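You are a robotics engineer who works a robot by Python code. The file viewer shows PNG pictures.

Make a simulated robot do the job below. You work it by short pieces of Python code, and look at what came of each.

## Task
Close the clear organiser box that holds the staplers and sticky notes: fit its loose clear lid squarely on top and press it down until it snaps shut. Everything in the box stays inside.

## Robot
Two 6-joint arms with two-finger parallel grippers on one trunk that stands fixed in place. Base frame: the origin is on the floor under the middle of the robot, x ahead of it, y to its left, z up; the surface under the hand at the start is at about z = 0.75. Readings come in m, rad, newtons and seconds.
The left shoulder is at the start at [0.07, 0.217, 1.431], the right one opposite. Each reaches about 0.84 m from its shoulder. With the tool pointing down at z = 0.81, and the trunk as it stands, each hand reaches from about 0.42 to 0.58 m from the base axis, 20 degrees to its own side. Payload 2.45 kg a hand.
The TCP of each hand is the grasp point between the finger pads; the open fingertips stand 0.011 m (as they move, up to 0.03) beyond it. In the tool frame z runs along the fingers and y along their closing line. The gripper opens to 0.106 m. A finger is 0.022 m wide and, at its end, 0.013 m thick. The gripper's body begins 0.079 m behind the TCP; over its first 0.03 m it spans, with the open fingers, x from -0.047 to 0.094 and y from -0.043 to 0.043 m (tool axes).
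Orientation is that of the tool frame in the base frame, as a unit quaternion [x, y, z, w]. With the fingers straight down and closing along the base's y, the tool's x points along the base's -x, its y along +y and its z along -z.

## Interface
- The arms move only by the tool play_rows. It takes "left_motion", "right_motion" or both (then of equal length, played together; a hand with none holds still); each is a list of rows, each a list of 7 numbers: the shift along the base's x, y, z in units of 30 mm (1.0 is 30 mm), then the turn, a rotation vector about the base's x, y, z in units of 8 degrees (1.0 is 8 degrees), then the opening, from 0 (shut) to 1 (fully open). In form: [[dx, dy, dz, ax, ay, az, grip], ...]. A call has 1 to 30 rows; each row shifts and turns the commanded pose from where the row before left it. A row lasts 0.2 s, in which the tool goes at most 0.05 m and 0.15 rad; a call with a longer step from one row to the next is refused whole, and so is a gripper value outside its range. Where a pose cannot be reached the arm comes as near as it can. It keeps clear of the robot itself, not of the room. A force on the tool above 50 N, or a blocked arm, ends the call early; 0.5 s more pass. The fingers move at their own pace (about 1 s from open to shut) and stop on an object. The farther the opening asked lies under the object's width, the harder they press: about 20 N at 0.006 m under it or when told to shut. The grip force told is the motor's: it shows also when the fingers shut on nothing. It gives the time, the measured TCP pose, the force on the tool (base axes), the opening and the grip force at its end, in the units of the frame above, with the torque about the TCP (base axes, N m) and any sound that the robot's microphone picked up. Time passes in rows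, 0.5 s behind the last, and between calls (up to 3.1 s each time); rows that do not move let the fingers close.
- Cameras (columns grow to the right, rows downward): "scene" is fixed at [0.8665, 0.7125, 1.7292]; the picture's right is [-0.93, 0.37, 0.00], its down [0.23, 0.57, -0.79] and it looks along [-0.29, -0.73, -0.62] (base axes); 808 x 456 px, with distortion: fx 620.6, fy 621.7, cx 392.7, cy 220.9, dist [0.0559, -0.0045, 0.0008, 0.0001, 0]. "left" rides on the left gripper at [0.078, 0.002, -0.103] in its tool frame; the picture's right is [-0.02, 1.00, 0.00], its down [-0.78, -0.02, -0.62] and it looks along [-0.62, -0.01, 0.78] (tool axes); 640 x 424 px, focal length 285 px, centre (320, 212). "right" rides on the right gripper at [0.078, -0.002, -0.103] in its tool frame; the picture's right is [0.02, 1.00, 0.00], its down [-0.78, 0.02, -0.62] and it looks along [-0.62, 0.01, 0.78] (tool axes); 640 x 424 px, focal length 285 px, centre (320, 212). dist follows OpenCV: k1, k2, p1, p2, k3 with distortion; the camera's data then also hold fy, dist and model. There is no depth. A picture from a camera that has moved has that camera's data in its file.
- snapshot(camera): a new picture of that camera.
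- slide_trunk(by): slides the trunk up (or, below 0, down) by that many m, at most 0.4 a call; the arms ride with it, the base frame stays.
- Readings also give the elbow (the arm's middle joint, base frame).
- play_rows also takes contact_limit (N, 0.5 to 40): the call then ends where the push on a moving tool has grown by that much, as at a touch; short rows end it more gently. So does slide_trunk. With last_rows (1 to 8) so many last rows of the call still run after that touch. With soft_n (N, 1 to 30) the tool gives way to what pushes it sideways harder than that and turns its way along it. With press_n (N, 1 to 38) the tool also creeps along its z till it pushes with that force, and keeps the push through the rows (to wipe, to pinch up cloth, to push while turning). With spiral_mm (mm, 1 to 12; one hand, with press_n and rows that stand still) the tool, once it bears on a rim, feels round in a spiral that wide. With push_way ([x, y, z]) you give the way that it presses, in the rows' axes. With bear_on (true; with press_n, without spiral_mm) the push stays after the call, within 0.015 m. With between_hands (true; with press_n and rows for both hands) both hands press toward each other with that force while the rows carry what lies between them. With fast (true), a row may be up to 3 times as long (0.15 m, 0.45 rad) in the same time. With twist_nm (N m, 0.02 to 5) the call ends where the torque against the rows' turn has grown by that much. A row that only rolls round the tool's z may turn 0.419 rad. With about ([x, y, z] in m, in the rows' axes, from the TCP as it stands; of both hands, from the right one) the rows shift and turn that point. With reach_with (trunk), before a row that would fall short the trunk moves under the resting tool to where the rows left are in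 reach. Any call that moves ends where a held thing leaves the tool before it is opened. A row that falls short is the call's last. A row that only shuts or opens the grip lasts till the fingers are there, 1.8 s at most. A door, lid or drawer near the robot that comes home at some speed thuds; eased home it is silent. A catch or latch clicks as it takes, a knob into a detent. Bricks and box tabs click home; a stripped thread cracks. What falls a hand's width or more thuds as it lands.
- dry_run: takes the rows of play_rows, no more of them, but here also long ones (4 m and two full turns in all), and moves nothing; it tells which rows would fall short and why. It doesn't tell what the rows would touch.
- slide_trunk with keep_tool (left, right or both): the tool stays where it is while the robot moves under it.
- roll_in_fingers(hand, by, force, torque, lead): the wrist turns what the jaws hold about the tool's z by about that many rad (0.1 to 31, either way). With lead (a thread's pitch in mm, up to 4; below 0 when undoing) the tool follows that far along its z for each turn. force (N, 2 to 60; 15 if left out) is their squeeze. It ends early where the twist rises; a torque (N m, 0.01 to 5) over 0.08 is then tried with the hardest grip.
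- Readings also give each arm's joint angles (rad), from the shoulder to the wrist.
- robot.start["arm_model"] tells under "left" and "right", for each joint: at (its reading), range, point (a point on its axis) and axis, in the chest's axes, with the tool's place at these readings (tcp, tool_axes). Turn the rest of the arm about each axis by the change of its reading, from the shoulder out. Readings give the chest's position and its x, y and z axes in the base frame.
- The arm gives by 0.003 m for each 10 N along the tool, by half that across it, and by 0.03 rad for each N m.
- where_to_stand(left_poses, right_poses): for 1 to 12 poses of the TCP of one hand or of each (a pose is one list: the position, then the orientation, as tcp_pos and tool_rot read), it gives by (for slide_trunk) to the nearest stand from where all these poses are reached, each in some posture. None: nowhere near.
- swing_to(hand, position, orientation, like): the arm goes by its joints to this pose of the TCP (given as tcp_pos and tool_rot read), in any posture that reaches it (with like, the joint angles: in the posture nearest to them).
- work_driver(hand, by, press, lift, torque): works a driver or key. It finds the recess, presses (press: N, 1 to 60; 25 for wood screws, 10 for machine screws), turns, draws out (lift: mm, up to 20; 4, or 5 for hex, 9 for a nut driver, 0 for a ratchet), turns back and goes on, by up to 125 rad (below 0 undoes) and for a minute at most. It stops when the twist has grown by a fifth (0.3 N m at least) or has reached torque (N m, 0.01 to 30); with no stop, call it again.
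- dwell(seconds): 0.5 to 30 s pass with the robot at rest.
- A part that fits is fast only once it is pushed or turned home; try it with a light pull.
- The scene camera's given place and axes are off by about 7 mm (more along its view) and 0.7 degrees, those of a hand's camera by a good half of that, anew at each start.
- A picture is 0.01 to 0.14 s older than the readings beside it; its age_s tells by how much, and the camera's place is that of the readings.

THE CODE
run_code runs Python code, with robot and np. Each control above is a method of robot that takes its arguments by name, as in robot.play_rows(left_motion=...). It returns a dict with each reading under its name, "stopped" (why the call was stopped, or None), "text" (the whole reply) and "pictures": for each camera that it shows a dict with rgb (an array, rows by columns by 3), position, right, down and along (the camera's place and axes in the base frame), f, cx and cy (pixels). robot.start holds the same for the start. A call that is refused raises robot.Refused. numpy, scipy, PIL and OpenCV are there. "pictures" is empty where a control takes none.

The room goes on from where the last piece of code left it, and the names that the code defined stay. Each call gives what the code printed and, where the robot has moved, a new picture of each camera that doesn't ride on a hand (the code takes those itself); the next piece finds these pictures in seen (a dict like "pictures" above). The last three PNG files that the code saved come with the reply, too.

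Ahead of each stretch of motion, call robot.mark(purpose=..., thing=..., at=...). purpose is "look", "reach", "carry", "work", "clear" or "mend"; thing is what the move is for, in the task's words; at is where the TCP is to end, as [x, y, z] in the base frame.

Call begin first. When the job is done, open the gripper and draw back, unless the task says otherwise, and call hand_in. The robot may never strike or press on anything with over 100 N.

Request:
begin()

```text
The code runs in /workdir/runs/start0.
clock: 0.0
left_tcp_pos: [0.5317, 0.2163, 0.9696]
left_tool_rot: [-0.001, 1.0, 0.0, 0.0]
left_wrist_force: [0.8, -0.5, -0.2]
left_torque: [0.01, 0.0, 0.0]
left_grip_width: 0.1059
left_grasp_force: 0.2
left_joint angles: [0.374, 0.002, 0.0, 1.36, 0.002, -1.733, 0.0]
left_elbow: [0.2049, 0.217, 1.1641]
right_tcp_pos: [0.3287, -0.5083, 0.9632]
right_tool_rot: [0.0, 1.0, 0.001, -0.001]
right_wrist_force: [0.6, 0.5, 0.2]
right_torque: [-0.02, 0.03, -0.01]
right_grip_width: 0.1059
right_grasp_force: 0.0
right_joint angles: [-0.628, 1.396, 0.0, 1.672, 1.326, -0.962, 0.12]
right_elbow: [0.0625, -0.5109, 1.3746]
trunk travel left (down, up): [-0.903, 0.037]
chest position: [0.0037, -0.0028, 1.4292]
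chest axes: [[1.0, 0.0002, -0.0023], [-0.0002, 1.0, 0.0013], [0.0023, -0.0013, 1.0]]
at 0 s; pictures: scene
```

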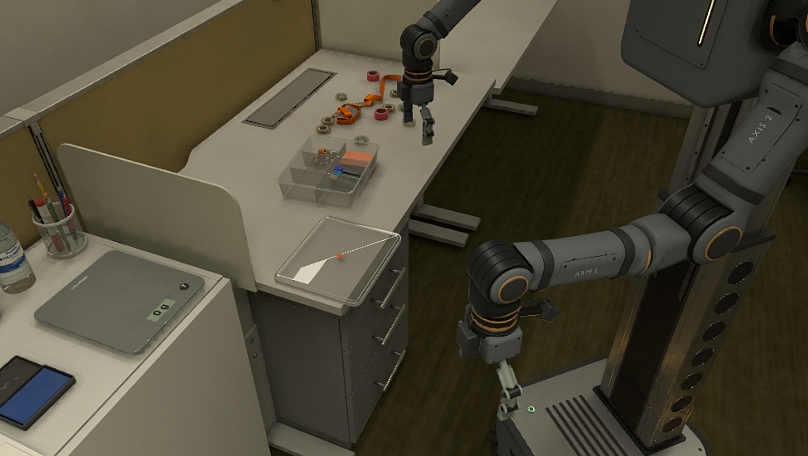

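```python
from PIL import Image
import cv2
print(robot.start.keys())
print(robot.start['arm_model'])
P={}
for c in ['scene','left','right']:
    r=robot.snapshot(camera=c)
    p=r['pictures'][c]; P[c]=p
    print(c,{k:v for k,v in p.items() if k!='rgb'})
Image.fromarray(P['scene']['rgb']).crop((240,110,440,330)).resize((1000,1100),Image.LANCZOS).save('s.png')
Image.fromarray(P['left']['rgb']).resize((1280,848),Image.LANCZOS).save('l.png')
Image.fromarray(P['right']['rgb']).resize((1280,848),Image.LANCZOS).save('r.png')
```

```text
dict_keys(['stopped', 'text', 'clock', 'left_tcp_pos', 'left_tool_rot', 'left_wrist_force', 'left_torque', 'left_grip_width', 'left_grasp_force', 'left_joint angles', 'left_elbow', 'right_tcp_pos', 'right_tool_rot', 'right_wrist_force', 'right_torque', 'right_grip_width', 'right_grasp_force', 'right_joint angles', 'right_elbow', 'trunk travel left (down, up)', 'chest position', 'chest axes', 'pictures', 'arm_model'])
{'left': {'at': [0.37437, 0.00157, 0.0, 1.35979, 0.00192, -1.73276, 0.00052], 'range': [[-1.15192, 2.96706], [-0.40143, 2.56563], [0.0, 0.0], [0.03491, 2.51327], [-2.86234, 2.86234], [-2.00713, 0.95993], [-3.00197, 3.00197]], 'point': [[0.0666, 0.1496, 0.0004], [0.0666, 0.2186, 0.0003], [0.0995, 0.2186, -0.0827], [0.2036, 0.2187, -0.2655], [0.3102, 0.2187, -0.2777], [0.5265, 0.2189, -0.2416], [0.5267, 0.2188, -0.2966]], 'axis': [[0.0, -1.0, 0.0013], [0.9299, 0.0005, 0.3678], [0.0, 0.0, 0.0], [0.0006, -1.0, -0.0001], [-0.9863, -0.0005, -0.1648], [0.0002, -1.0, 0.0018], [-0.0035, 0.0018, 1.0]], 'slides': [False, False, False, False, False, False, False], 'tcp': [0.5272, 0.2185, -0.4586], 'tool_axes': [[-1.0, -0.0007, -0.0035], [-0.0007, 1.0, -0.0018], [0.0035, -0.0018, -1.0]]}, 'right': {'at': [-0.62832, 1.39661, 0.0, 1.67168, 1.32645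, -0.96255, 0.12078], 'range': [[-1.15192, 2.96706], [-0.40143, 2.56563], [0.0, 0.0], [0.03491, 2.51327], [-2.86234, 2.86234], [-2.00713, 0.95993], [-3.00197, 3.00197]], 'point': [[0.0666, -0.1458, 0.0008], [0.0666, -0.2148, 0.0009], [0.0576, -0.3027, -0.0115], [0.0604, -0.508, -0.0578], [0.1441, -0.5268, -0.1224], [0.3231, -0.5052, -0.2471], [0.3232, -0.5053, -0.3021]], 'axis': [[0.0, -1.0, 0.0013], [-0.8104, 0.0008, 0.5859], [0.0, 0.0, 0.0], [0.5771, -0.1722, 0.7983], [0.8165, 0.0984, -0.5689], [0.1208, -0.9927, 0.0016], [0.0032, -0.0013, -1.0]], 'slides': [False, False, False, False, False, False, False], 'tcp': [0.3238, -0.5055, -0.4641], 'tool_axes': [[-1.0, -0.0003, -0.0032], [-0.0003, 1.0, -0.0013], [0.0032, -0.0013, -1.0]]}}
scene {'position': array([0.8665, 0.7125, 1.7292]), 'right': array([-0.9279,  0.3729,  0.    ]), 'down': array([ 0.2296,  0.5713, -0.788 ]), 'along': array([-0.2938, -0.7312, -0.6157]), 'f': 620.6, 'cx': 392.7, 'cy': 220.9, 'fy': 621.7, 'dist': array([ 0.0559, -0.0045,  0.0008,  0.0001,  0.    ]), 'model': 'radial', 'age_s': 0.136}
left {'position': array([0.4549, 0.2177, 1.0732]), 'right': array([0.0199, 0.9998, 0.0015]), 'down': array([ 0.7846, -0.0166,  0.6199]), 'along': array([ 0.6198, -0.0112, -0.7847]), 'f': 284.9, 'cx': 320.0, 'cy': 212.0, 'age_s': 0.122}
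right {'position': array([ 0.2503, -0.5096,  1.0671]), 'right': array([-0.0226,  0.9998,  0.0025]), 'down': array([0.7843, 0.0162, 0.6202]), 'along': array([ 0.6199,  0.016 , -0.7845]), 'f': 284.9, 'cx': 320.0, 'cy': 212.0, 'age_s': 0.105}
at 0 s; pictures: s.png, l.png, r.png
```

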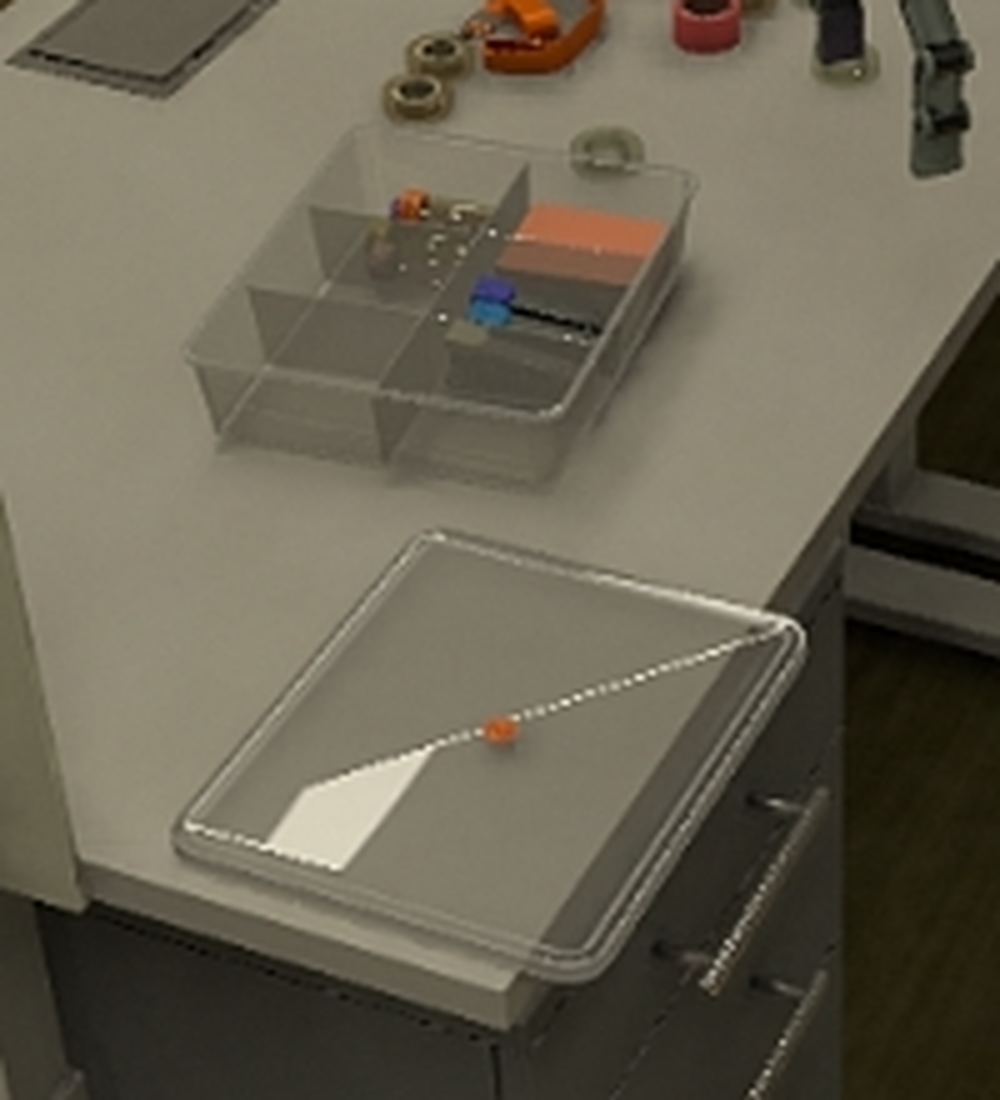

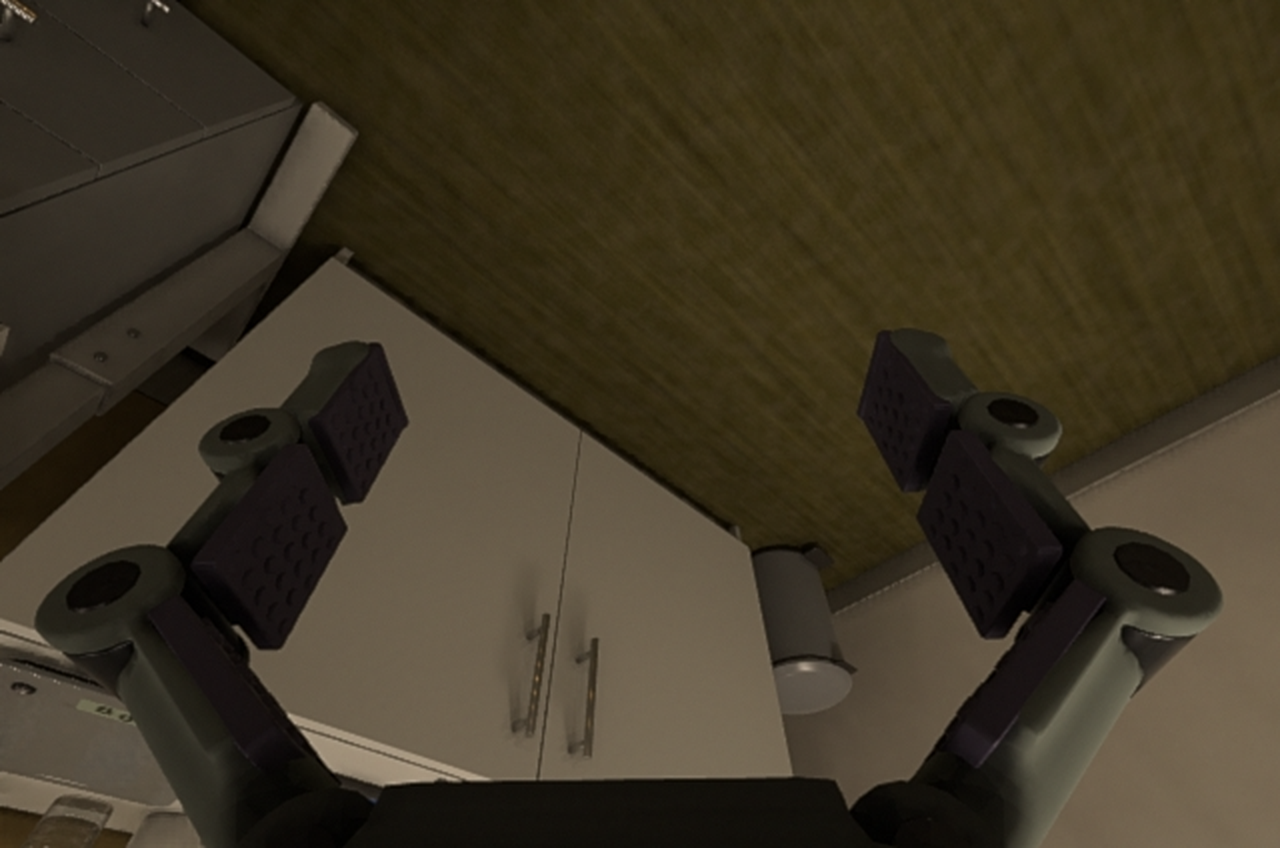

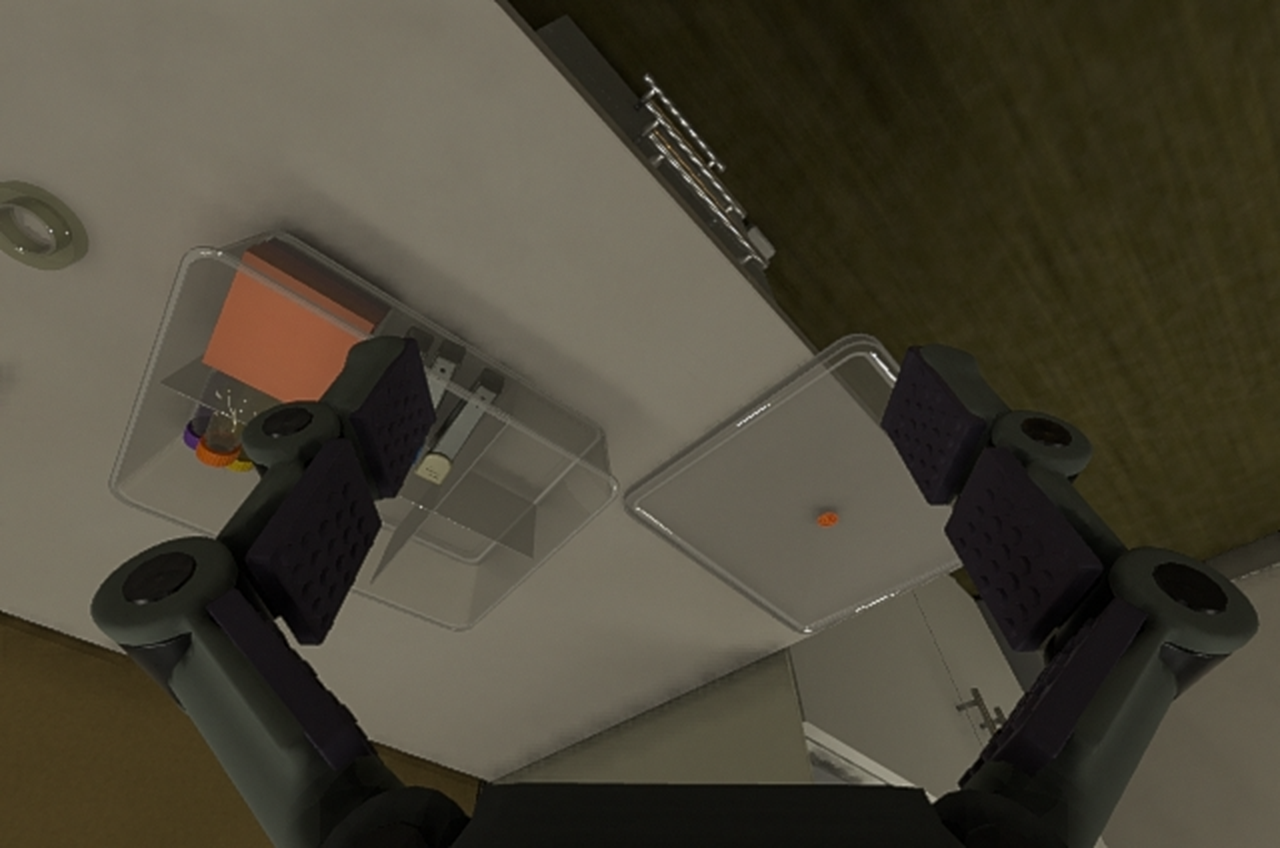

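```python
def avg(c,n=8):
    ims=[]
    for i in range(n):
        p=robot.snapshot(camera=c)['pictures'][c]; ims.append(p['rgb'].astype(float))
    p=dict(p); p['rgb']=np.mean(ims,0); return p
def ray(p,u,v):
    fx=p['f'];fy=p.get('fy',fx)
    if 'dist' in p:
        K=np.array([[fx,0,p['cx']],[0,fy,p['cy']],[0,0,1]])
        x,y=cv2.undistortPoints(np.array([[[u,v]]],float),K,np.array(p['dist']))[0,0]
    else: x,y=(u-p['cx'])/fx,(v-p['cy'])/fy
    d=p['right']*x+p['down']*y+p['along']; return d/np.linalg.norm(d)
def onz(p,u,v,z):
    d=ray(p,u,v); return p['position']+d*(z-p['position'][2])/d[2]
def proj(p,X):
    X=np.atleast_2d(X)-p['position']; z=X@p['along']; x=X@p['right']/z; y=X@p['down']/z
    if 'dist' in p:
        k1,k2,p1,p2,k3=p['dist']; r2=x*x+y*y; s=1+k1*r2+k2*r2*r2
        x,y=x*s+2*p1*x*y+p2*(r2+2*x*x), y*s+p1*(r2+2*y*y)+2*p2*x*y
    return np.stack([p['cx']+p['f']*x,p['cy']+p.get('fy',p['f'])*y],1)
def tri(obs):
    A=np.zeros((3,3));b=np.zeros(3)
    for p,u,v in obs:
        d=ray(p,u,v);M=np.eye(3)-np.outer(d,d);A+=M;b+=M@p['position']
    X=np.linalg.solve(A,b)
    return X,[np.round(proj(p,X)[0]-[u,v],1) for p,u,v in obs]
def crop(p,box,s,name,gain=1.0,off=0,pts=None,lines=None):
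    x0,y0,x1,y1=box
    a=np.clip((p['rgb'][y0:y1,x0:x1].astype(float)-off)*gain,0,255).astype(np.uint8)
    a=cv2.resize(a,None,fx=s,fy=s,interpolation=cv2.INTER_CUBIC)
    a=np.ascontiguousarray(a)
    for x in range((x0//20+1)*20,x1,20):
        X=int((x-x0+.5)*s); cv2.line(a,(X,0),(X,8),(255,255,0),1); cv2.putText(a,str(x),(X-12,20),0,0.4,(255,255,0),1)
    for y in range((y0//20+1)*20,y1,20):
        Y=int((y-y0+.5)*s); cv2.line(a,(0,Y),(8,Y),(255,255,0),1); cv2.putText(a,str(y),(10,Y+4),0,0.4,(255,255,0),1)
    f=lambda q:(int(round((q[0]-x0+.5)*s)),int(round((q[1]-y0+.5)*s)))
    if pts is not None:
        for q in pts: cv2.circle(a,f(q),2,(255,0,0),-1)
    if lines is not None:
        for L,col in lines:
            for q1,q2 in zip(L[:-1],L[1:]): cv2.line(a,f(q1),f(q2),col,1,cv2.LINE_AA)
    Image.fromarray(a).save(name)
S0=avg('scene');R0=avg('right')
crop(S0,(265,205,415,315),8,'s.png',1.6,20)
crop(R0,(300,155,500,325),6,'r.png',1.8,20)
crop(R0,(40,100,320,325),5,'r2.png',1.8,20)
```

```text
at 0 s; pictures: s.png, r.png, r2.png
```

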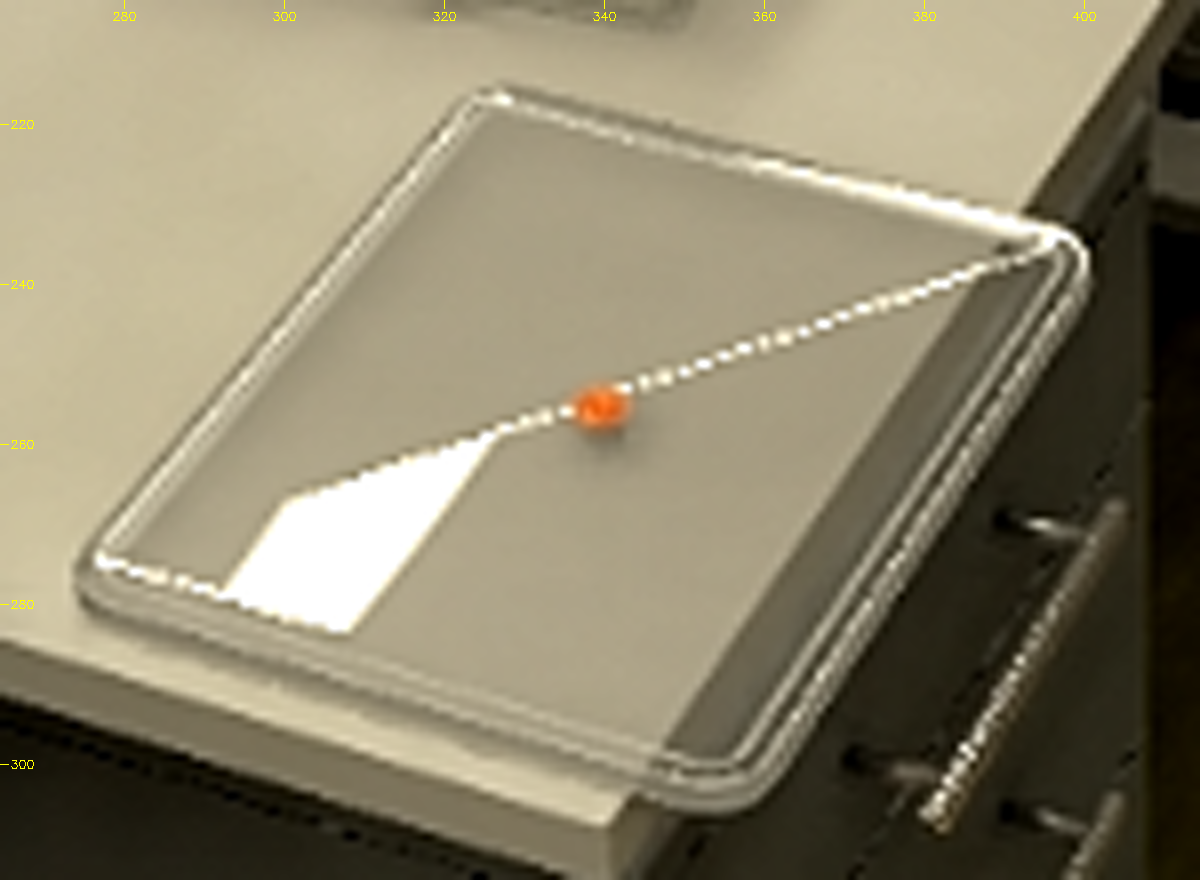

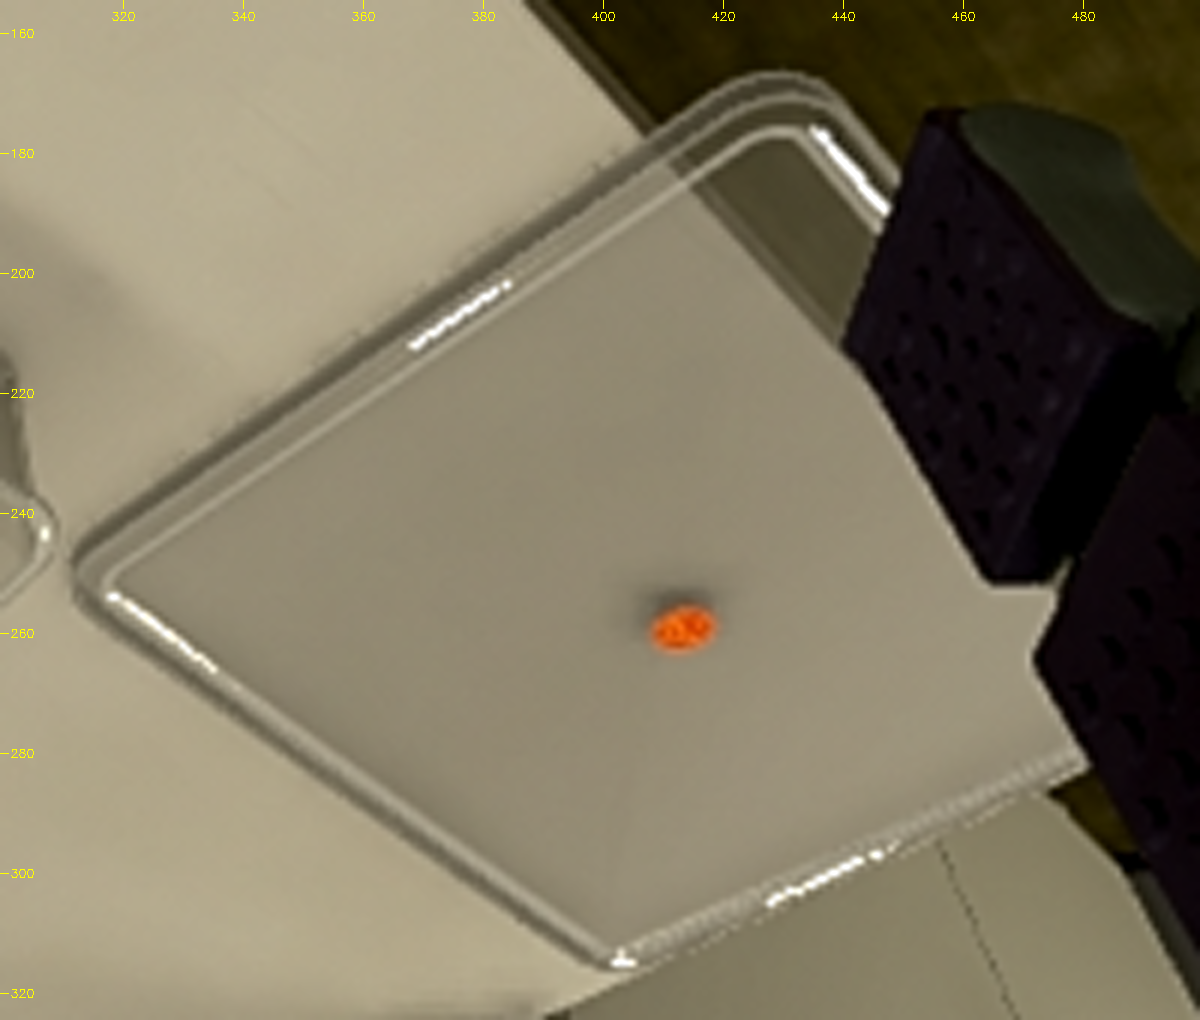

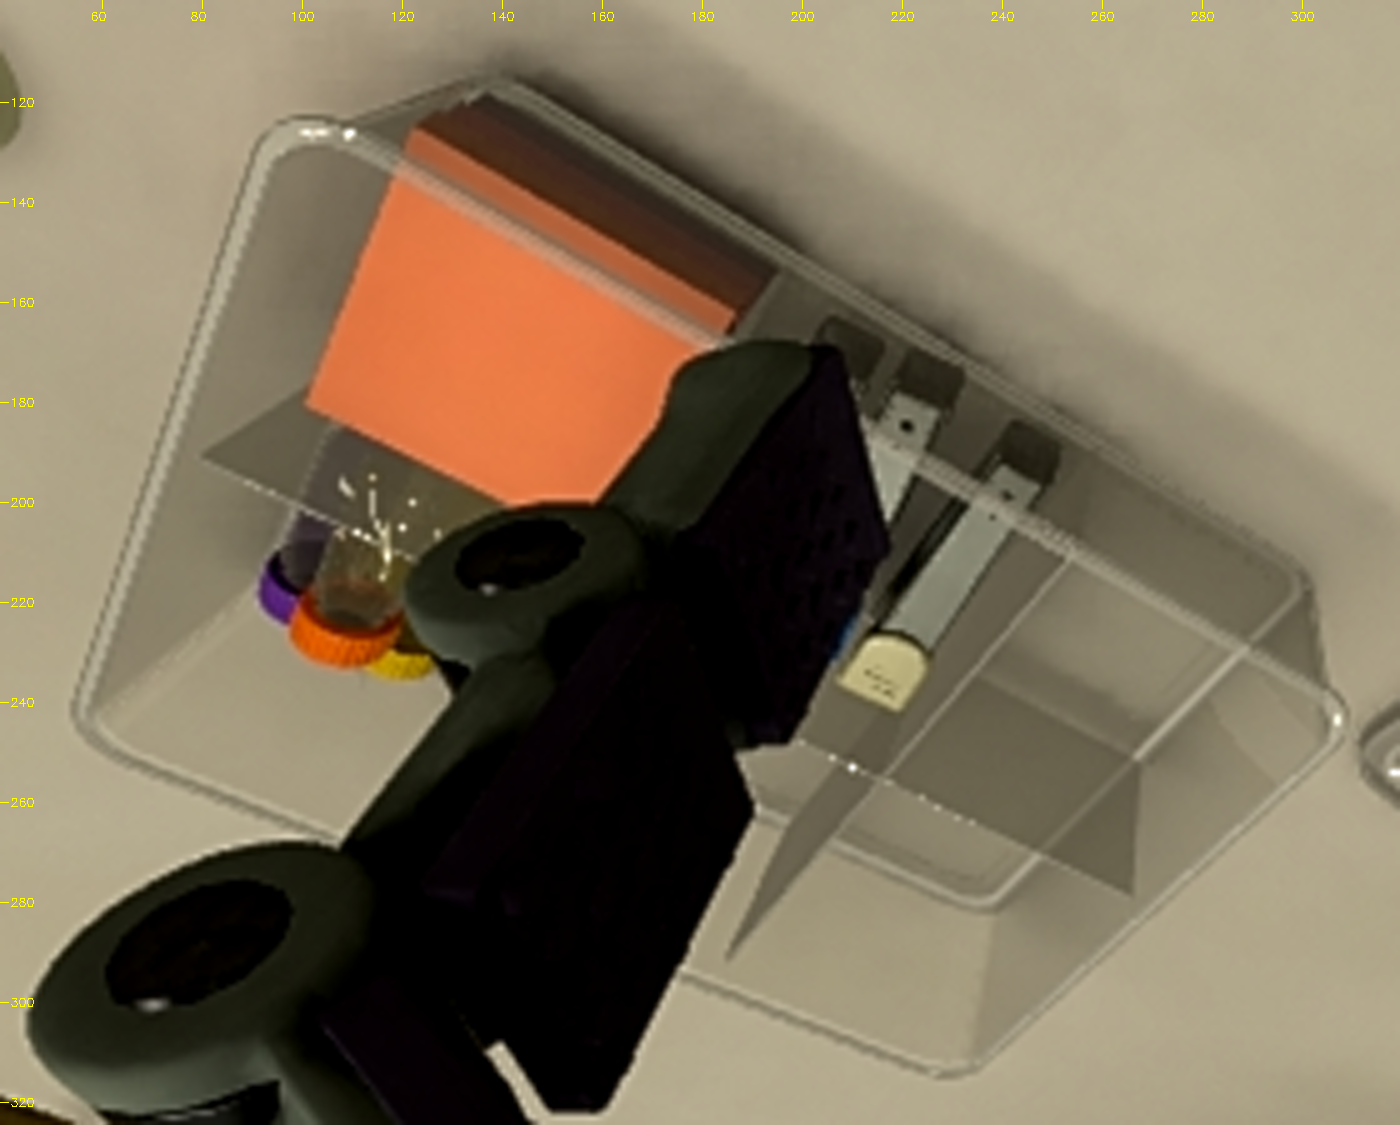

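```python
crop(S0,(265,125,395,220),9,'s.png',2.2,50)
print('dot',tri([(S0,339.3,255),(R0,413,259)]))
print('lid far-left corner(top)',tri([(S0,325,216.5),(R0,316,252)]))
print('lid c2',tri([(S0,398,235),(R0,430,173)]))
print('lid c3',tri([(S0,276,275),(R0,402,315)]))
for n,q in dict(a=(325,216),b=(399,235),c=(357,303),d=(275,276),dot=(339.3,255)).items(): print(n,onz(S0,*q,0.762))
for q in [(409,210),(342,307),(265,284.5),(392,231),(347,298)]: print('desk',onz(S0,*q,0.75))
for q in [(248,0),(300,57),(405,176)]: print('deskR',onz(R0,*q,0.75))
print('box',tri([(S0,378,145),(R0,96,124)]))
print('box',tri([(S0,351,193),(R0,308,243)]))
print('box',tri([(S0,277,181),(R0,230,315)]))
print('box',tri([(S0,311,135),(R0,55,244)]))
```

```text
dot (array([ 0.57371593, -0.35742338,  0.76798448]), [array([-0.7, -0.5]), array([ 0.8, -1. ])])
lid far-left corner(top) (array([ 0.56116152, -0.50766082,  0.76997929]), [array([-0.1, -0.1]), array([ 0.1, -0.1])])
lid c2 (array([ 0.41976795, -0.37180564,  0.77042587]), [array([-1.1, -0.4]), array([ 1.6, -1.9])])
lid c3 (array([ 0.7268973 , -0.34417354,  0.76871284]), [array([-0.4, -0.3]), array([ 0.4, -0.5])])
a [ 0.55792368 -0.51951322  0.762     ]
b [ 0.41155855 -0.37818437  0.762     ]
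c [ 0.58395405 -0.19782259  0.762     ]
d [ 0.72823709 -0.34773867  0.762     ]
dot [ 0.57082098 -0.3619598   0.762     ]
desk [ 0.34232245 -0.47744504  0.75      ]
desk [ 0.61464994 -0.20994623  0.75      ]
desk [ 0.75390537 -0.34185612  0.75      ]
desk [ 0.41620336 -0.41290033  0.75      ]
desk [ 0.59587915 -0.23182879  0.75      ]
deskR [ 0.2609827  -0.57286671  0.75      ]
deskR [ 0.30534626 -0.52740346  0.75      ]
deskR [ 0.43937543 -0.39475272  0.75      ]
box (array([ 0.34585213, -0.69760011,  0.82674598]), [array([-0.5, -0.6]), array([ 2. , -1.8])])
box (array([ 0.48912616, -0.51591585,  0.82079344]), [array([-1. , -0.9]), array([ 1.7, -2.2])])
box (array([ 0.6481801 , -0.63716985,  0.82016647]), [array([-0.4, -0.6]), array([ 0.9, -1.1])])
box (array([ 0.50194471, -0.82482086,  0.82062363]), [array([0.1, 0.4]), array([-1. ,  0.6])])
at 0 s; pictures: s.png
```

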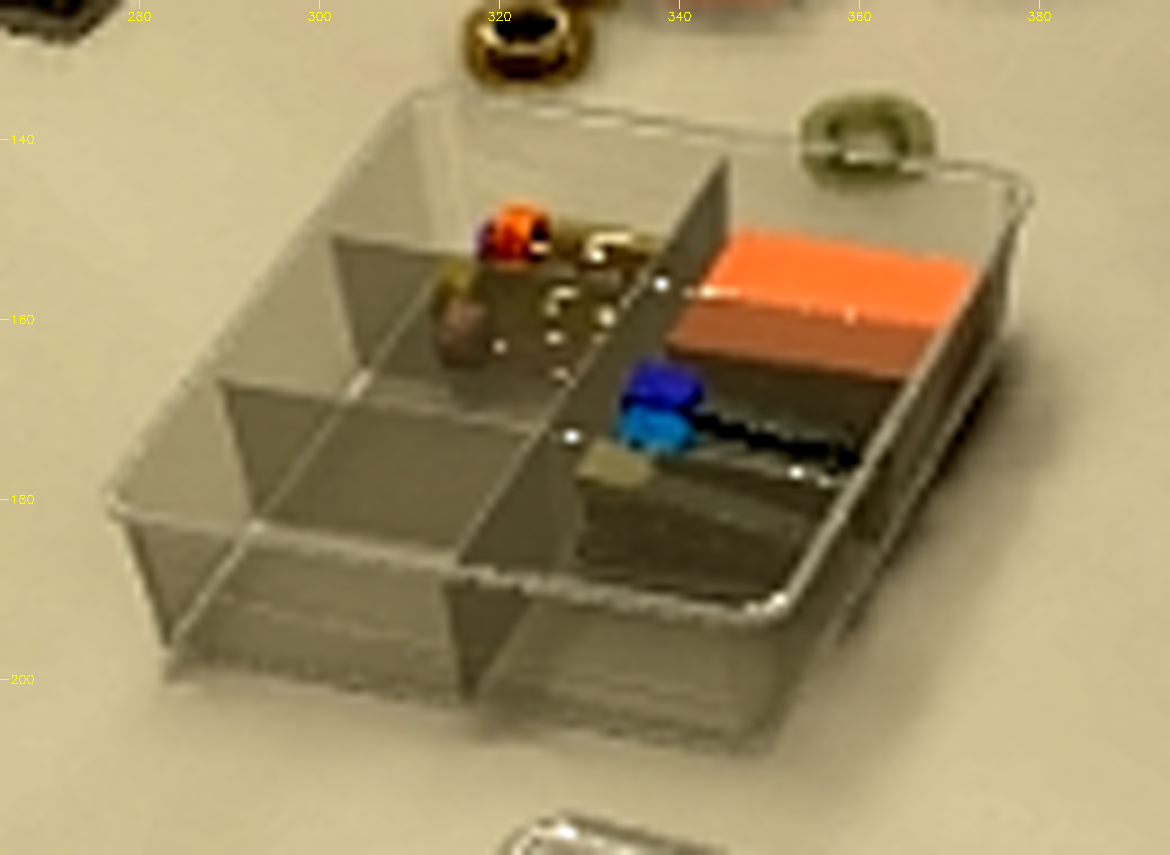

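```python
from scipy.spatial.transform import Rotation as Rot, Slerp
from scipy.optimize import least_squares
AM=robot.start['arm_model']['right']
at=np.array(AM['at']);rng=np.array(AM['range']);pts_=np.array(AM['point']);axs=np.array(AM['axis'])
chest0=np.array(robot.start['chest position'])
def fk(q,chest=chest0):
    R=np.eye(3);t=np.zeros(3);J=[]
    for i in range(7):
        J.append(R@pts_[i]+t+chest)
        if i==2: continue
        Ri=Rot.from_rotvec(axs[i]/np.linalg.norm(axs[i])*(q[i]-at[i])).as_matrix()
        ti=pts_[i]-Ri@pts_[i]
        t=R@ti+t;R=R@Ri
    return R@np.array(AM['tcp'])+t+chest, R@np.array(AM['tool_axes']).T, J
idx=[0,1,3,4,5,6]
def ik(p,Rm,q0,dz=0):
    ch=chest0+[0,0,dz]
    def f(x):
        q=np.zeros(7);q[idx]=x;a,b,_=fk(q,ch)
        return np.r_[a-p,0.2*Rot.from_matrix(b@Rm.T).as_rotvec()]
    s=least_squares(f,np.clip(np.array(q0)[idx],rng[idx,0]+1e-4,rng[idx,1]-1e-4),bounds=(rng[idx,0],rng[idx,1]))
    q=np.zeros(7);q[idx]=s.x;return q,np.linalg.norm(s.fun),fk(q,ch)[2]
def side(yaw_deg,pitch_deg=0,opt='B'):
    # tool z heading yaw, pitched down by pitch
    a=np.radians(yaw_deg);b=np.radians(pitch_deg)
    z=np.array([np.cos(a)*np.cos(b),np.sin(a)*np.cos(b),-np.sin(b)])
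    x=np.array([np.sin(a),-np.cos(a),0])*(1 if opt=='B' else -1)
    return np.stack([x,np.cross(z,x),z],1)
np.set_printoptions(precision=4,suppress=True,linewidth=150)
print(fk(at)[:2])
rs=np.random.default_rng(0)
for opt in 'B':
  for dz in [-0.1,-0.2,-0.3,-0.4]:
    for nm,p,Rm in [('pre',[0.45,-0.24,0.76],side(-46,0,opt)),('grasp',[0.49,-0.28,0.76],side(-46,0,opt)),('place',[0.41,-0.60,0.84],side(-38,5,opt))]:
        sols=[]
        for k in range(14):
            q0=at if k==0 else rs.uniform(rng[:,0],rng[:,1])
            q,e,J=ik(np.array(p),Rm,q0,dz)
            if e<1e-3 and not any(np.abs(q-s[0]).max()<0.05 for s in sols): sols.append((q,J[3]))
        print(opt,dz,nm)
        for s in sols: print('    ',s[0].round(2),s[1].round(3))
```

```text
(array([ 0.3275, -0.5083,  0.9651]), array([[-1.    , -0.0003,  0.0032],
       [-0.0003,  1.    , -0.0013],
       [-0.0032, -0.0013, -1.    ]]))
B -0.1 pre
B -0.1 grasp
B -0.1 place
     [-0.31  0.56  0.    1.1  -1.86 -0.68  1.14] [ 0.022 -0.376  1.081]
     [-0.31  0.56  0.    1.1   1.29  0.68 -2.  ] [ 0.022 -0.376  1.081]
B -0.2 pre
     [-0.22 -0.32  0.    1.24 -2.3  -1.02  0.64] [ 0.038 -0.125  0.947]
B -0.2 grasp
     [-0.1  -0.21  0.    1.17 -2.17 -0.99  0.6 ] [ 0.07  -0.156  0.937]
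B -0.2 place
     [-0.62  0.88  0.    1.58 -1.24 -0.81  0.78] [-0.015 -0.447  1.058]
     [-0.62  0.88  0.    1.58  1.91  0.81 -2.36] [-0.015 -0.447  1.058]
B -0.3 pre
B -0.3 grasp
     [-0.26 -0.31  0.    1.64 -2.07 -0.8   0.27] [ 0.028 -0.126  0.849]
     [-0.26 -0.31  0.    1.64  1.08  0.8  -2.88] [ 0.028 -0.126  0.849]
B -0.3 place
B -0.4 pre
B -0.4 grasp
B -0.4 place
at 0 s; pictures: none, as the robot has not moved
```

```python
def cur(r): return np.array(r['right_tcp_pos']),Rot.from_quat(r['right_tool_rot']).as_matrix()
p0,Rm0=cur(robot.start)
camR_t=Rm0.T@np.stack([R0['right'],R0['down'],R0['along']],1); camp_t=Rm0.T@(R0['position']-p0)
print(camp_t,camR_t)
def fakecam(p,Rm):
    C=Rm@camR_t
    return dict(position=p+Rm@camp_t,right=C[:,0],down=C[:,1],along=C[:,2],f=284.9,cx=320,cy=212)
lidc=np.array([[0.561,-0.508,0.768],[0.420,-0.372,0.768],[0.586,-0.205,0.768],[0.727,-0.344,0.768]])
boxc=np.array([[0.346,-0.698,0.82],[0.489,-0.516,0.82],[0.648,-0.637,0.82],[0.502,-0.825,0.82]])
pT=np.array([0.462,-0.245,0.93]);RT=side(-45)
sl=Slerp([0,1],Rot.from_matrix([Rm0,RT]))
q=at
for s in np.linspace(0,1,11):
    p=p0+(pT-p0)*s;Rm=sl(s).as_matrix()
    q,e,J=ik(p,Rm,q)
    c=fakecam(p,Rm)
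    print(round(s,1),q.round(2),round(e,4),'cam',c['position'].round(2),'lid',proj(c,lidc).round().astype(int).tolist(),'box',proj(c,boxc).round().astype(int).tolist())
L0=P['left']
print([onz(L0,*u,0) for u in [(172,130),(375,272)]])
def mkrows(pa,Ra,pb,Rb,n,g0,g1=None,ease=False):
    g1=g0 if g1 is None else g1
    s=np.linspace(0,1,n+1)
    if ease: s=0.5*s+0.5*(0.5-0.5*np.cos(np.pi*s))
    rv=Rot.from_matrix(Rb@Ra.T).as_rotvec()
    return [list(np.r_[(pb-pa)*(s[i+1]-s[i])/0.03,np.degrees(rv)*(s[i+1]-s[i])/8,g0+(g1-g0)*s[i+1]].astype(float)) for i in range(n)]
print(robot.dry_run(right_motion=mkrows(p0,Rm0,pT,RT,16,1))['text'])
qq=lambda Rm:list(Rot.from_matrix(Rm).as_quat())
print(robot.where_to_stand(right_poses=[[0.462,-0.245,0.76]+qq(RT),[0.497,-0.28,0.76]+qq(RT),[0.41,-0.60,0.84]+qq(side(-38,5)),[0.37,-0.57,0.84]+qq(side(-38,5))])['text'])
```

```text
[ 0.0786 -0.0011 -0.1037] [[ 0.0226 -0.7831 -0.6215]
 [ 0.9998  0.0174  0.0144]
 [-0.0005 -0.6217  0.7833]]
0.0 [-0.58  1.34  0.    1.66  1.29 -1.02  0.1 ] 0.0 cam [ 0.25 -0.51  1.07] lid [[316, 251], [431, 170], [509, 265], [402, 314]] box [[102, 119], [310, 240], [231, 314], [54, 244]]
0.1 [-0.51  1.17  0.    1.8   0.9  -1.14  0.24] 0.0 cam [ 0.26 -0.47  1.06] lid [[310, 232], [436, 164], [511, 277], [393, 309]] box [[99, 68], [299, 220], [220, 280], [59, 188]]
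0.2 [-0.44  0.92  0.    1.9   0.51 -1.3   0.22] 0.0 cam [ 0.26 -0.44  1.05] lid [[306, 210], [442, 155], [510, 288], [384, 301]] box [[102, 12], [291, 194], [215, 245], [70, 133]]
0.3 [-0.39  0.63  0.    1.94  0.11 -1.38  0.1 ] 0.0 cam [ 0.27 -0.4   1.04] lid [[307, 185], [449, 143], [507, 296], [376, 289]] box [[113, -49], [287, 165], [216, 208], [88, 78]]
0.4 [-0.37  0.35  0.    1.94 -0.27 -1.32 -0.04] 0.0 cam [ 0.28 -0.37  1.02] lid [[312, 158], [458, 127], [502, 301], [371, 275]] box [[132, -118], [288, 132], [223, 170], [111, 23]]
0.5 [-0.37  0.12  0.    1.89 -0.63 -1.17 -0.11] 0.0 cam [ 0.28 -0.34  1.01] lid [[322, 129], [471, 106], [496, 303], [370, 258]] box [[159, -198], [296, 95], [235, 132], [141, -32]]
0.6 [-0.36 -0.06  0.    1.79 -0.98 -1.   -0.07] 0.0 cam [ 0.29 -0.32  0.99] lid [[338, 98], [491, 80], [491, 302], [372, 240]] box [[197, -295], [310, 54], [254, 94], [177, -92]]
0.7 [-0.34 -0.17  0.    1.66 -1.34 -0.88  0.1 ] 0.0 cam [ 0.3  -0.29  0.98] lid [[362, 64], [521, 46], [487, 298], [379, 221]] box [[251, -424], [334, 9], [279, 54], [221, -158]]
0.8 [-0.29 -0.23  0.    1.49 -1.72 -0.86  0.34] 0.0 cam [ 0.31 -0.27  0.96] lid [[394, 28], [567, 4], [487, 291], [390, 202]] box [[333, -612], [368, -44], [312, 13], [278, -235]]
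0.9 [-0.22 -0.26  0.    1.29 -2.05 -0.93  0.56] 0.0 cam [ 0.32 -0.25  0.95] lid [[438, -13], [640, -55], [490, 282], [407, 183]] box [[476, -941], [417, -107], [354, -30], [352, -334]]
1.0 [-0.11 -0.26  0.    1.04 -2.29 -1.08  0.73] 0.0 cam [ 0.33 -0.23  0.93] lid [[499, -61], [764, -143], [500, 273], [431, 164]] box [[813, -1724], [490, -190], [409, -79], [461, -474]]
[array([ 0.882 , -0.3677,  0.    ]), array([1.7497, 0.5104, 0.    ])]
right hand would fall short: row 12, 13, 14, 15, 16 (row 12: the arm would meet the robot's body; short by 0.017 m and 0.105 rad; no clear posture reaches the last pose from here; it does with the tool turned by [0.262, 0.262, 0.367] rad about the base axes; with reach_with the robot looks for a place from which the rows are in reach)
by: None
at 0 s; pictures: scene
```

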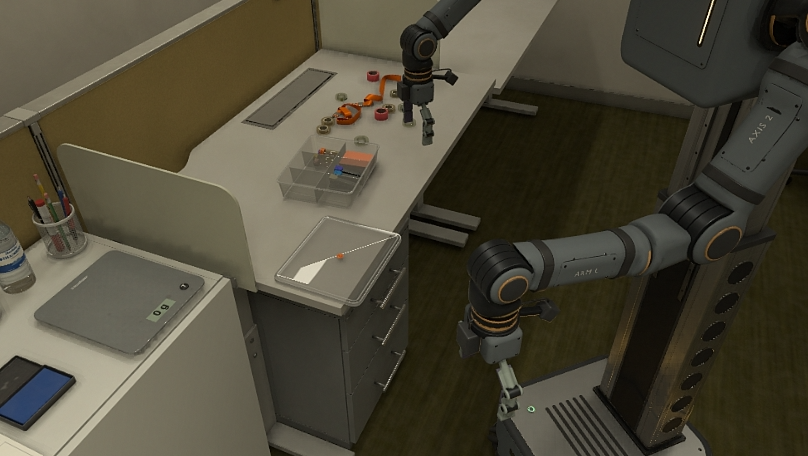

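```python
e_l=np.array([0.707,0.707,0]);n_l=np.array([0.707,-0.707,0])
for h in [-40,-35,-30,-25,-20]:
    for s in [0,-0.025]:
        g=np.array([0.500,-0.286,0.76])+s*e_l-0.008*n_l
        Rg=side(h); pre=g-0.035*Rg[:,2]
        pl=np.array([0.412,-0.603,0.84])+s*np.array([0.616,0.788,0])
        Rp=side(h+7)
        r=robot.where_to_stand(right_poses=[list(pre)+qq(Rg),list(g)+qq(Rg),list(pl)+qq(Rp),list(pl-0.04*Rp[:,2])+qq(Rp)])
        q,e,J=ik(pre,Rg,[-0.2,-0.2,0,1.2,-2.1,-1,0.6],-0.17)
        print(h,s,r['text'].replace('\n',' '),q.round(2),J[3].round(3))
```

```text
-40 0 by: None [-0.15 -0.21  0.    1.1  -2.32 -0.97  0.76] [ 0.056 -0.155  0.968]
-40 -0.025 by: None [-0.22 -0.18  0.    1.17 -2.31 -0.95  0.78] [ 0.037 -0.164  0.968]
-35 0 by: None [-0.2  -0.18  0.    1.16 -2.38 -0.89  0.82] [ 0.041 -0.164  0.967]
-35 -0.025 by: -0.2 [-0.26 -0.15  0.    1.22 -2.37 -0.87  0.84] [ 0.023 -0.174  0.968]
-30 0 by: -0.2 [-0.25 -0.15  0.    1.21 -2.45 -0.82  0.9 ] [ 0.028 -0.175  0.967]
-30 -0.025 by: -0.2 [-0.3  -0.11  0.    1.26 -2.43 -0.8   0.92] [ 0.011 -0.186  0.969]
-25 0 by: -0.2 [-0.28 -0.1   0.    1.24 -2.52 -0.75  0.98] [ 0.018 -0.187  0.967]
-25 -0.025 by: -0.2 [-0.33 -0.06  0.    1.29 -2.51 -0.75  1.01] [ 0.002 -0.199  0.97 ]
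-20 0 by: -0.2 [-0.31 -0.06  0.    1.27 -2.61 -0.7   1.09] [ 0.009 -0.201  0.968]
-20 -0.025 by: -0.2 [-0.36 -0.02  0.    1.31 -2.59 -0.7   1.12] [-0.006 -0.213  0.971]
at 0 s; pictures: scene
```

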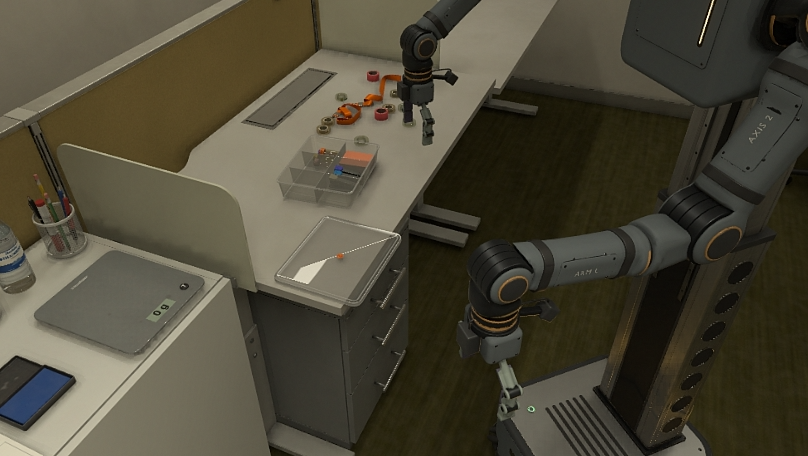

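```python
RT=side(-29); pT=np.array([0.462,-0.268,0.96])
sl=Slerp([0,1],Rot.from_matrix([Rm0,RT]))
q=at
for s in np.linspace(0,1,11):
    p=p0+(pT-p0)*s;Rm=sl(s).as_matrix()
    q,e,J=ik(p,Rm,q)
    c=fakecam(p,Rm)
    print(round(s,1),q.round(2),round(e,4),'cam',c['position'].round(2),'lid',proj(c,lidc).round().astype(int).tolist(),'box',proj(c,boxc).round().astype(int).tolist())
print(robot.dry_run(right_motion=mkrows(p0,Rm0,pT,RT,16,1))['text'])
```

```text
0.0 [-0.58  1.34  0.    1.66  1.29 -1.02  0.1 ] 0.0 cam [ 0.25 -0.51  1.07] lid [[316, 251], [431, 170], [509, 265], [402, 314]] box [[102, 119], [310, 240], [231, 314], [54, 244]]
0.1 [-0.57  1.26  0.    1.81  0.95 -1.05  0.26] 0.0 cam [ 0.26 -0.48  1.06] lid [[308, 226], [435, 161], [505, 272], [388, 303]] box [[97, 58], [298, 214], [218, 273], [55, 179]]
0.2 [-0.52  1.05  0.    1.92  0.58 -1.17  0.27] 0.0 cam [ 0.26 -0.45  1.05] lid [[304, 198], [442, 148], [499, 277], [377, 288]] box [[99, -11], [291, 183], [212, 231], [62, 114]]
0.3 [-0.48  0.79  0.    1.99  0.22 -1.25  0.16] 0.0 cam [ 0.27 -0.42  1.04] lid [[306, 168], [452, 133], [494, 279], [369, 270]] box [[108, -93], [290, 148], [212, 187], [76, 46]]
0.4 [-0.46  0.52  0.    2.   -0.14 -1.22  0.  ] 0.0 cam [ 0.27 -0.4   1.03] lid [[314, 135], [468, 114], [489, 279], [366, 250]] box [[126, -193], [295, 109], [220, 142], [96, -27]]
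0.5 [-0.46  0.29  0.    1.98 -0.46 -1.07 -0.11] 0.0 cam [ 0.28 -0.37  1.02] lid [[329, 99], [491, 92], [485, 276], [367, 229]] box [[155, -328], [308, 65], [234, 96], [124, -108]]
0.6 [-0.47  0.1   0.    1.92 -0.78 -0.88 -0.13] 0.0 cam [ 0.29 -0.35  1.  ] lid [[352, 61], [525, 66], [484, 272], [373, 207]] box [[203, -529], [330, 15], [256, 47], [162, -205]]
0.7 [-0.46 -0.02  0.    1.82 -1.14 -0.71 -0.  ] 0.0 cam [ 0.3  -0.33  0.99] lid [[385, 18], [577, 34], [487, 267], [385, 185]] box [[293, -899], [366, -44], [287, -6], [216, -332]]
0.8 [-0.44 -0.1   0.    1.7  -1.59 -0.61  0.27] 0.0 cam [ 0.31 -0.32  0.98] lid [[433, -30], [657, -6], [493, 262], [403, 163]] box [[541, -1911], [420, -119], [330, -66], [298, -519]]
0.9 [-0.39 -0.13  0.    1.55 -2.05 -0.62  0.59] 0.0 cam [ 0.32 -0.3   0.97] lid [[502, -88], [792, -61], [505, 258], [428, 143]] box [[8076, -33159], [507, -222], [391, -137], [449, -857]]
1.0 [-0.33 -0.14  0.    1.39 -2.41 -0.72  0.83] 0.0 cam [ 0.33 -0.29  0.96] lid [[610, -164], [1062, -153], [522, 257], [462, 124]] box [[-485, 2404], [667, -390], [481, -229], [851, -1760]]
every row is in reach
at 0 s; pictures: scene
```

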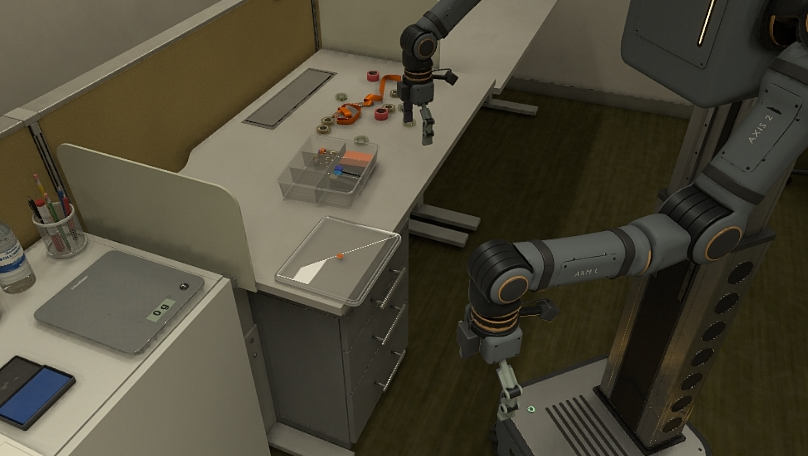

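```python
cmd=[p0.copy(),Rm0.copy(),1.0]
LOG=[]
def show(r):
    print('stopped',r['stopped'],'| p',np.array(r['right_tcp_pos']),'F',r['right_wrist_force'],'T',r['right_torque'],'w',r['right_grip_width'],'gf',r['right_grasp_force'],'q',r['right_joint angles'])
    for l in r['text'].split('\n'):
        if not l.startswith(('left_','right_','chest','trunk','clock')): print('  >',l)
def go(p,Rm,n,g=None,ease=False,**kw):
    global last
    g=cmd[2] if g is None else g
    r=robot.play_rows(right_motion=mkrows(cmd[0],cmd[1],np.array(p,float),Rm,n,cmd[2],g,ease),**kw)
    cmd[:]=[np.array(p,float),Rm,g]; last=r; show(r); return r
V={}
def grab(name,n=6):
    p=avg('right',n); p['tcp'],p['R']=cur(last); V[name]=p; return p
R0['tcp'],R0['R']=p0,Rm0; V['r0']=R0
robot.mark(purpose='reach',thing='clear lid',at=[0.494,-0.281,0.76])
s=0.17; go(p0+(pT-p0)*s,sl(s).as_matrix(),3); grab('r1')
s=0.55; go(p0+(pT-p0)*s,sl(s).as_matrix(),6); grab('r2')
crop(V['r1'],(0,0,640,424),2,'a.png',1.6,10)
crop(V['r2'],(0,0,640,424),2,'b.png',1.6,10)
```

```text
stopped None | p [ 0.3497 -0.4649  0.9651] F [-0.3, 0.8, -0.8] T [-0.02, 0.0, -0.02] w 0.1059 gf 0.1 q [-0.571, 1.171, 0.0, 1.915, 0.707, -1.11, 0.332]
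  > right joints allow a turn about the tool's z of: [2.618, -3.316]
stopped None | p [ 0.3998 -0.3747  0.9628] F [0.6, 0.7, 0.6] T [-0.02, -0.02, 0.0] w 0.1059 gf 0.0 q [-0.482, 0.194, 0.0, 1.974, -0.62, -0.983, -0.133]
  > right joints allow a turn about the tool's z of: [3.142, -2.793]
at 4 s; pictures: scene, a.png, b.png
```

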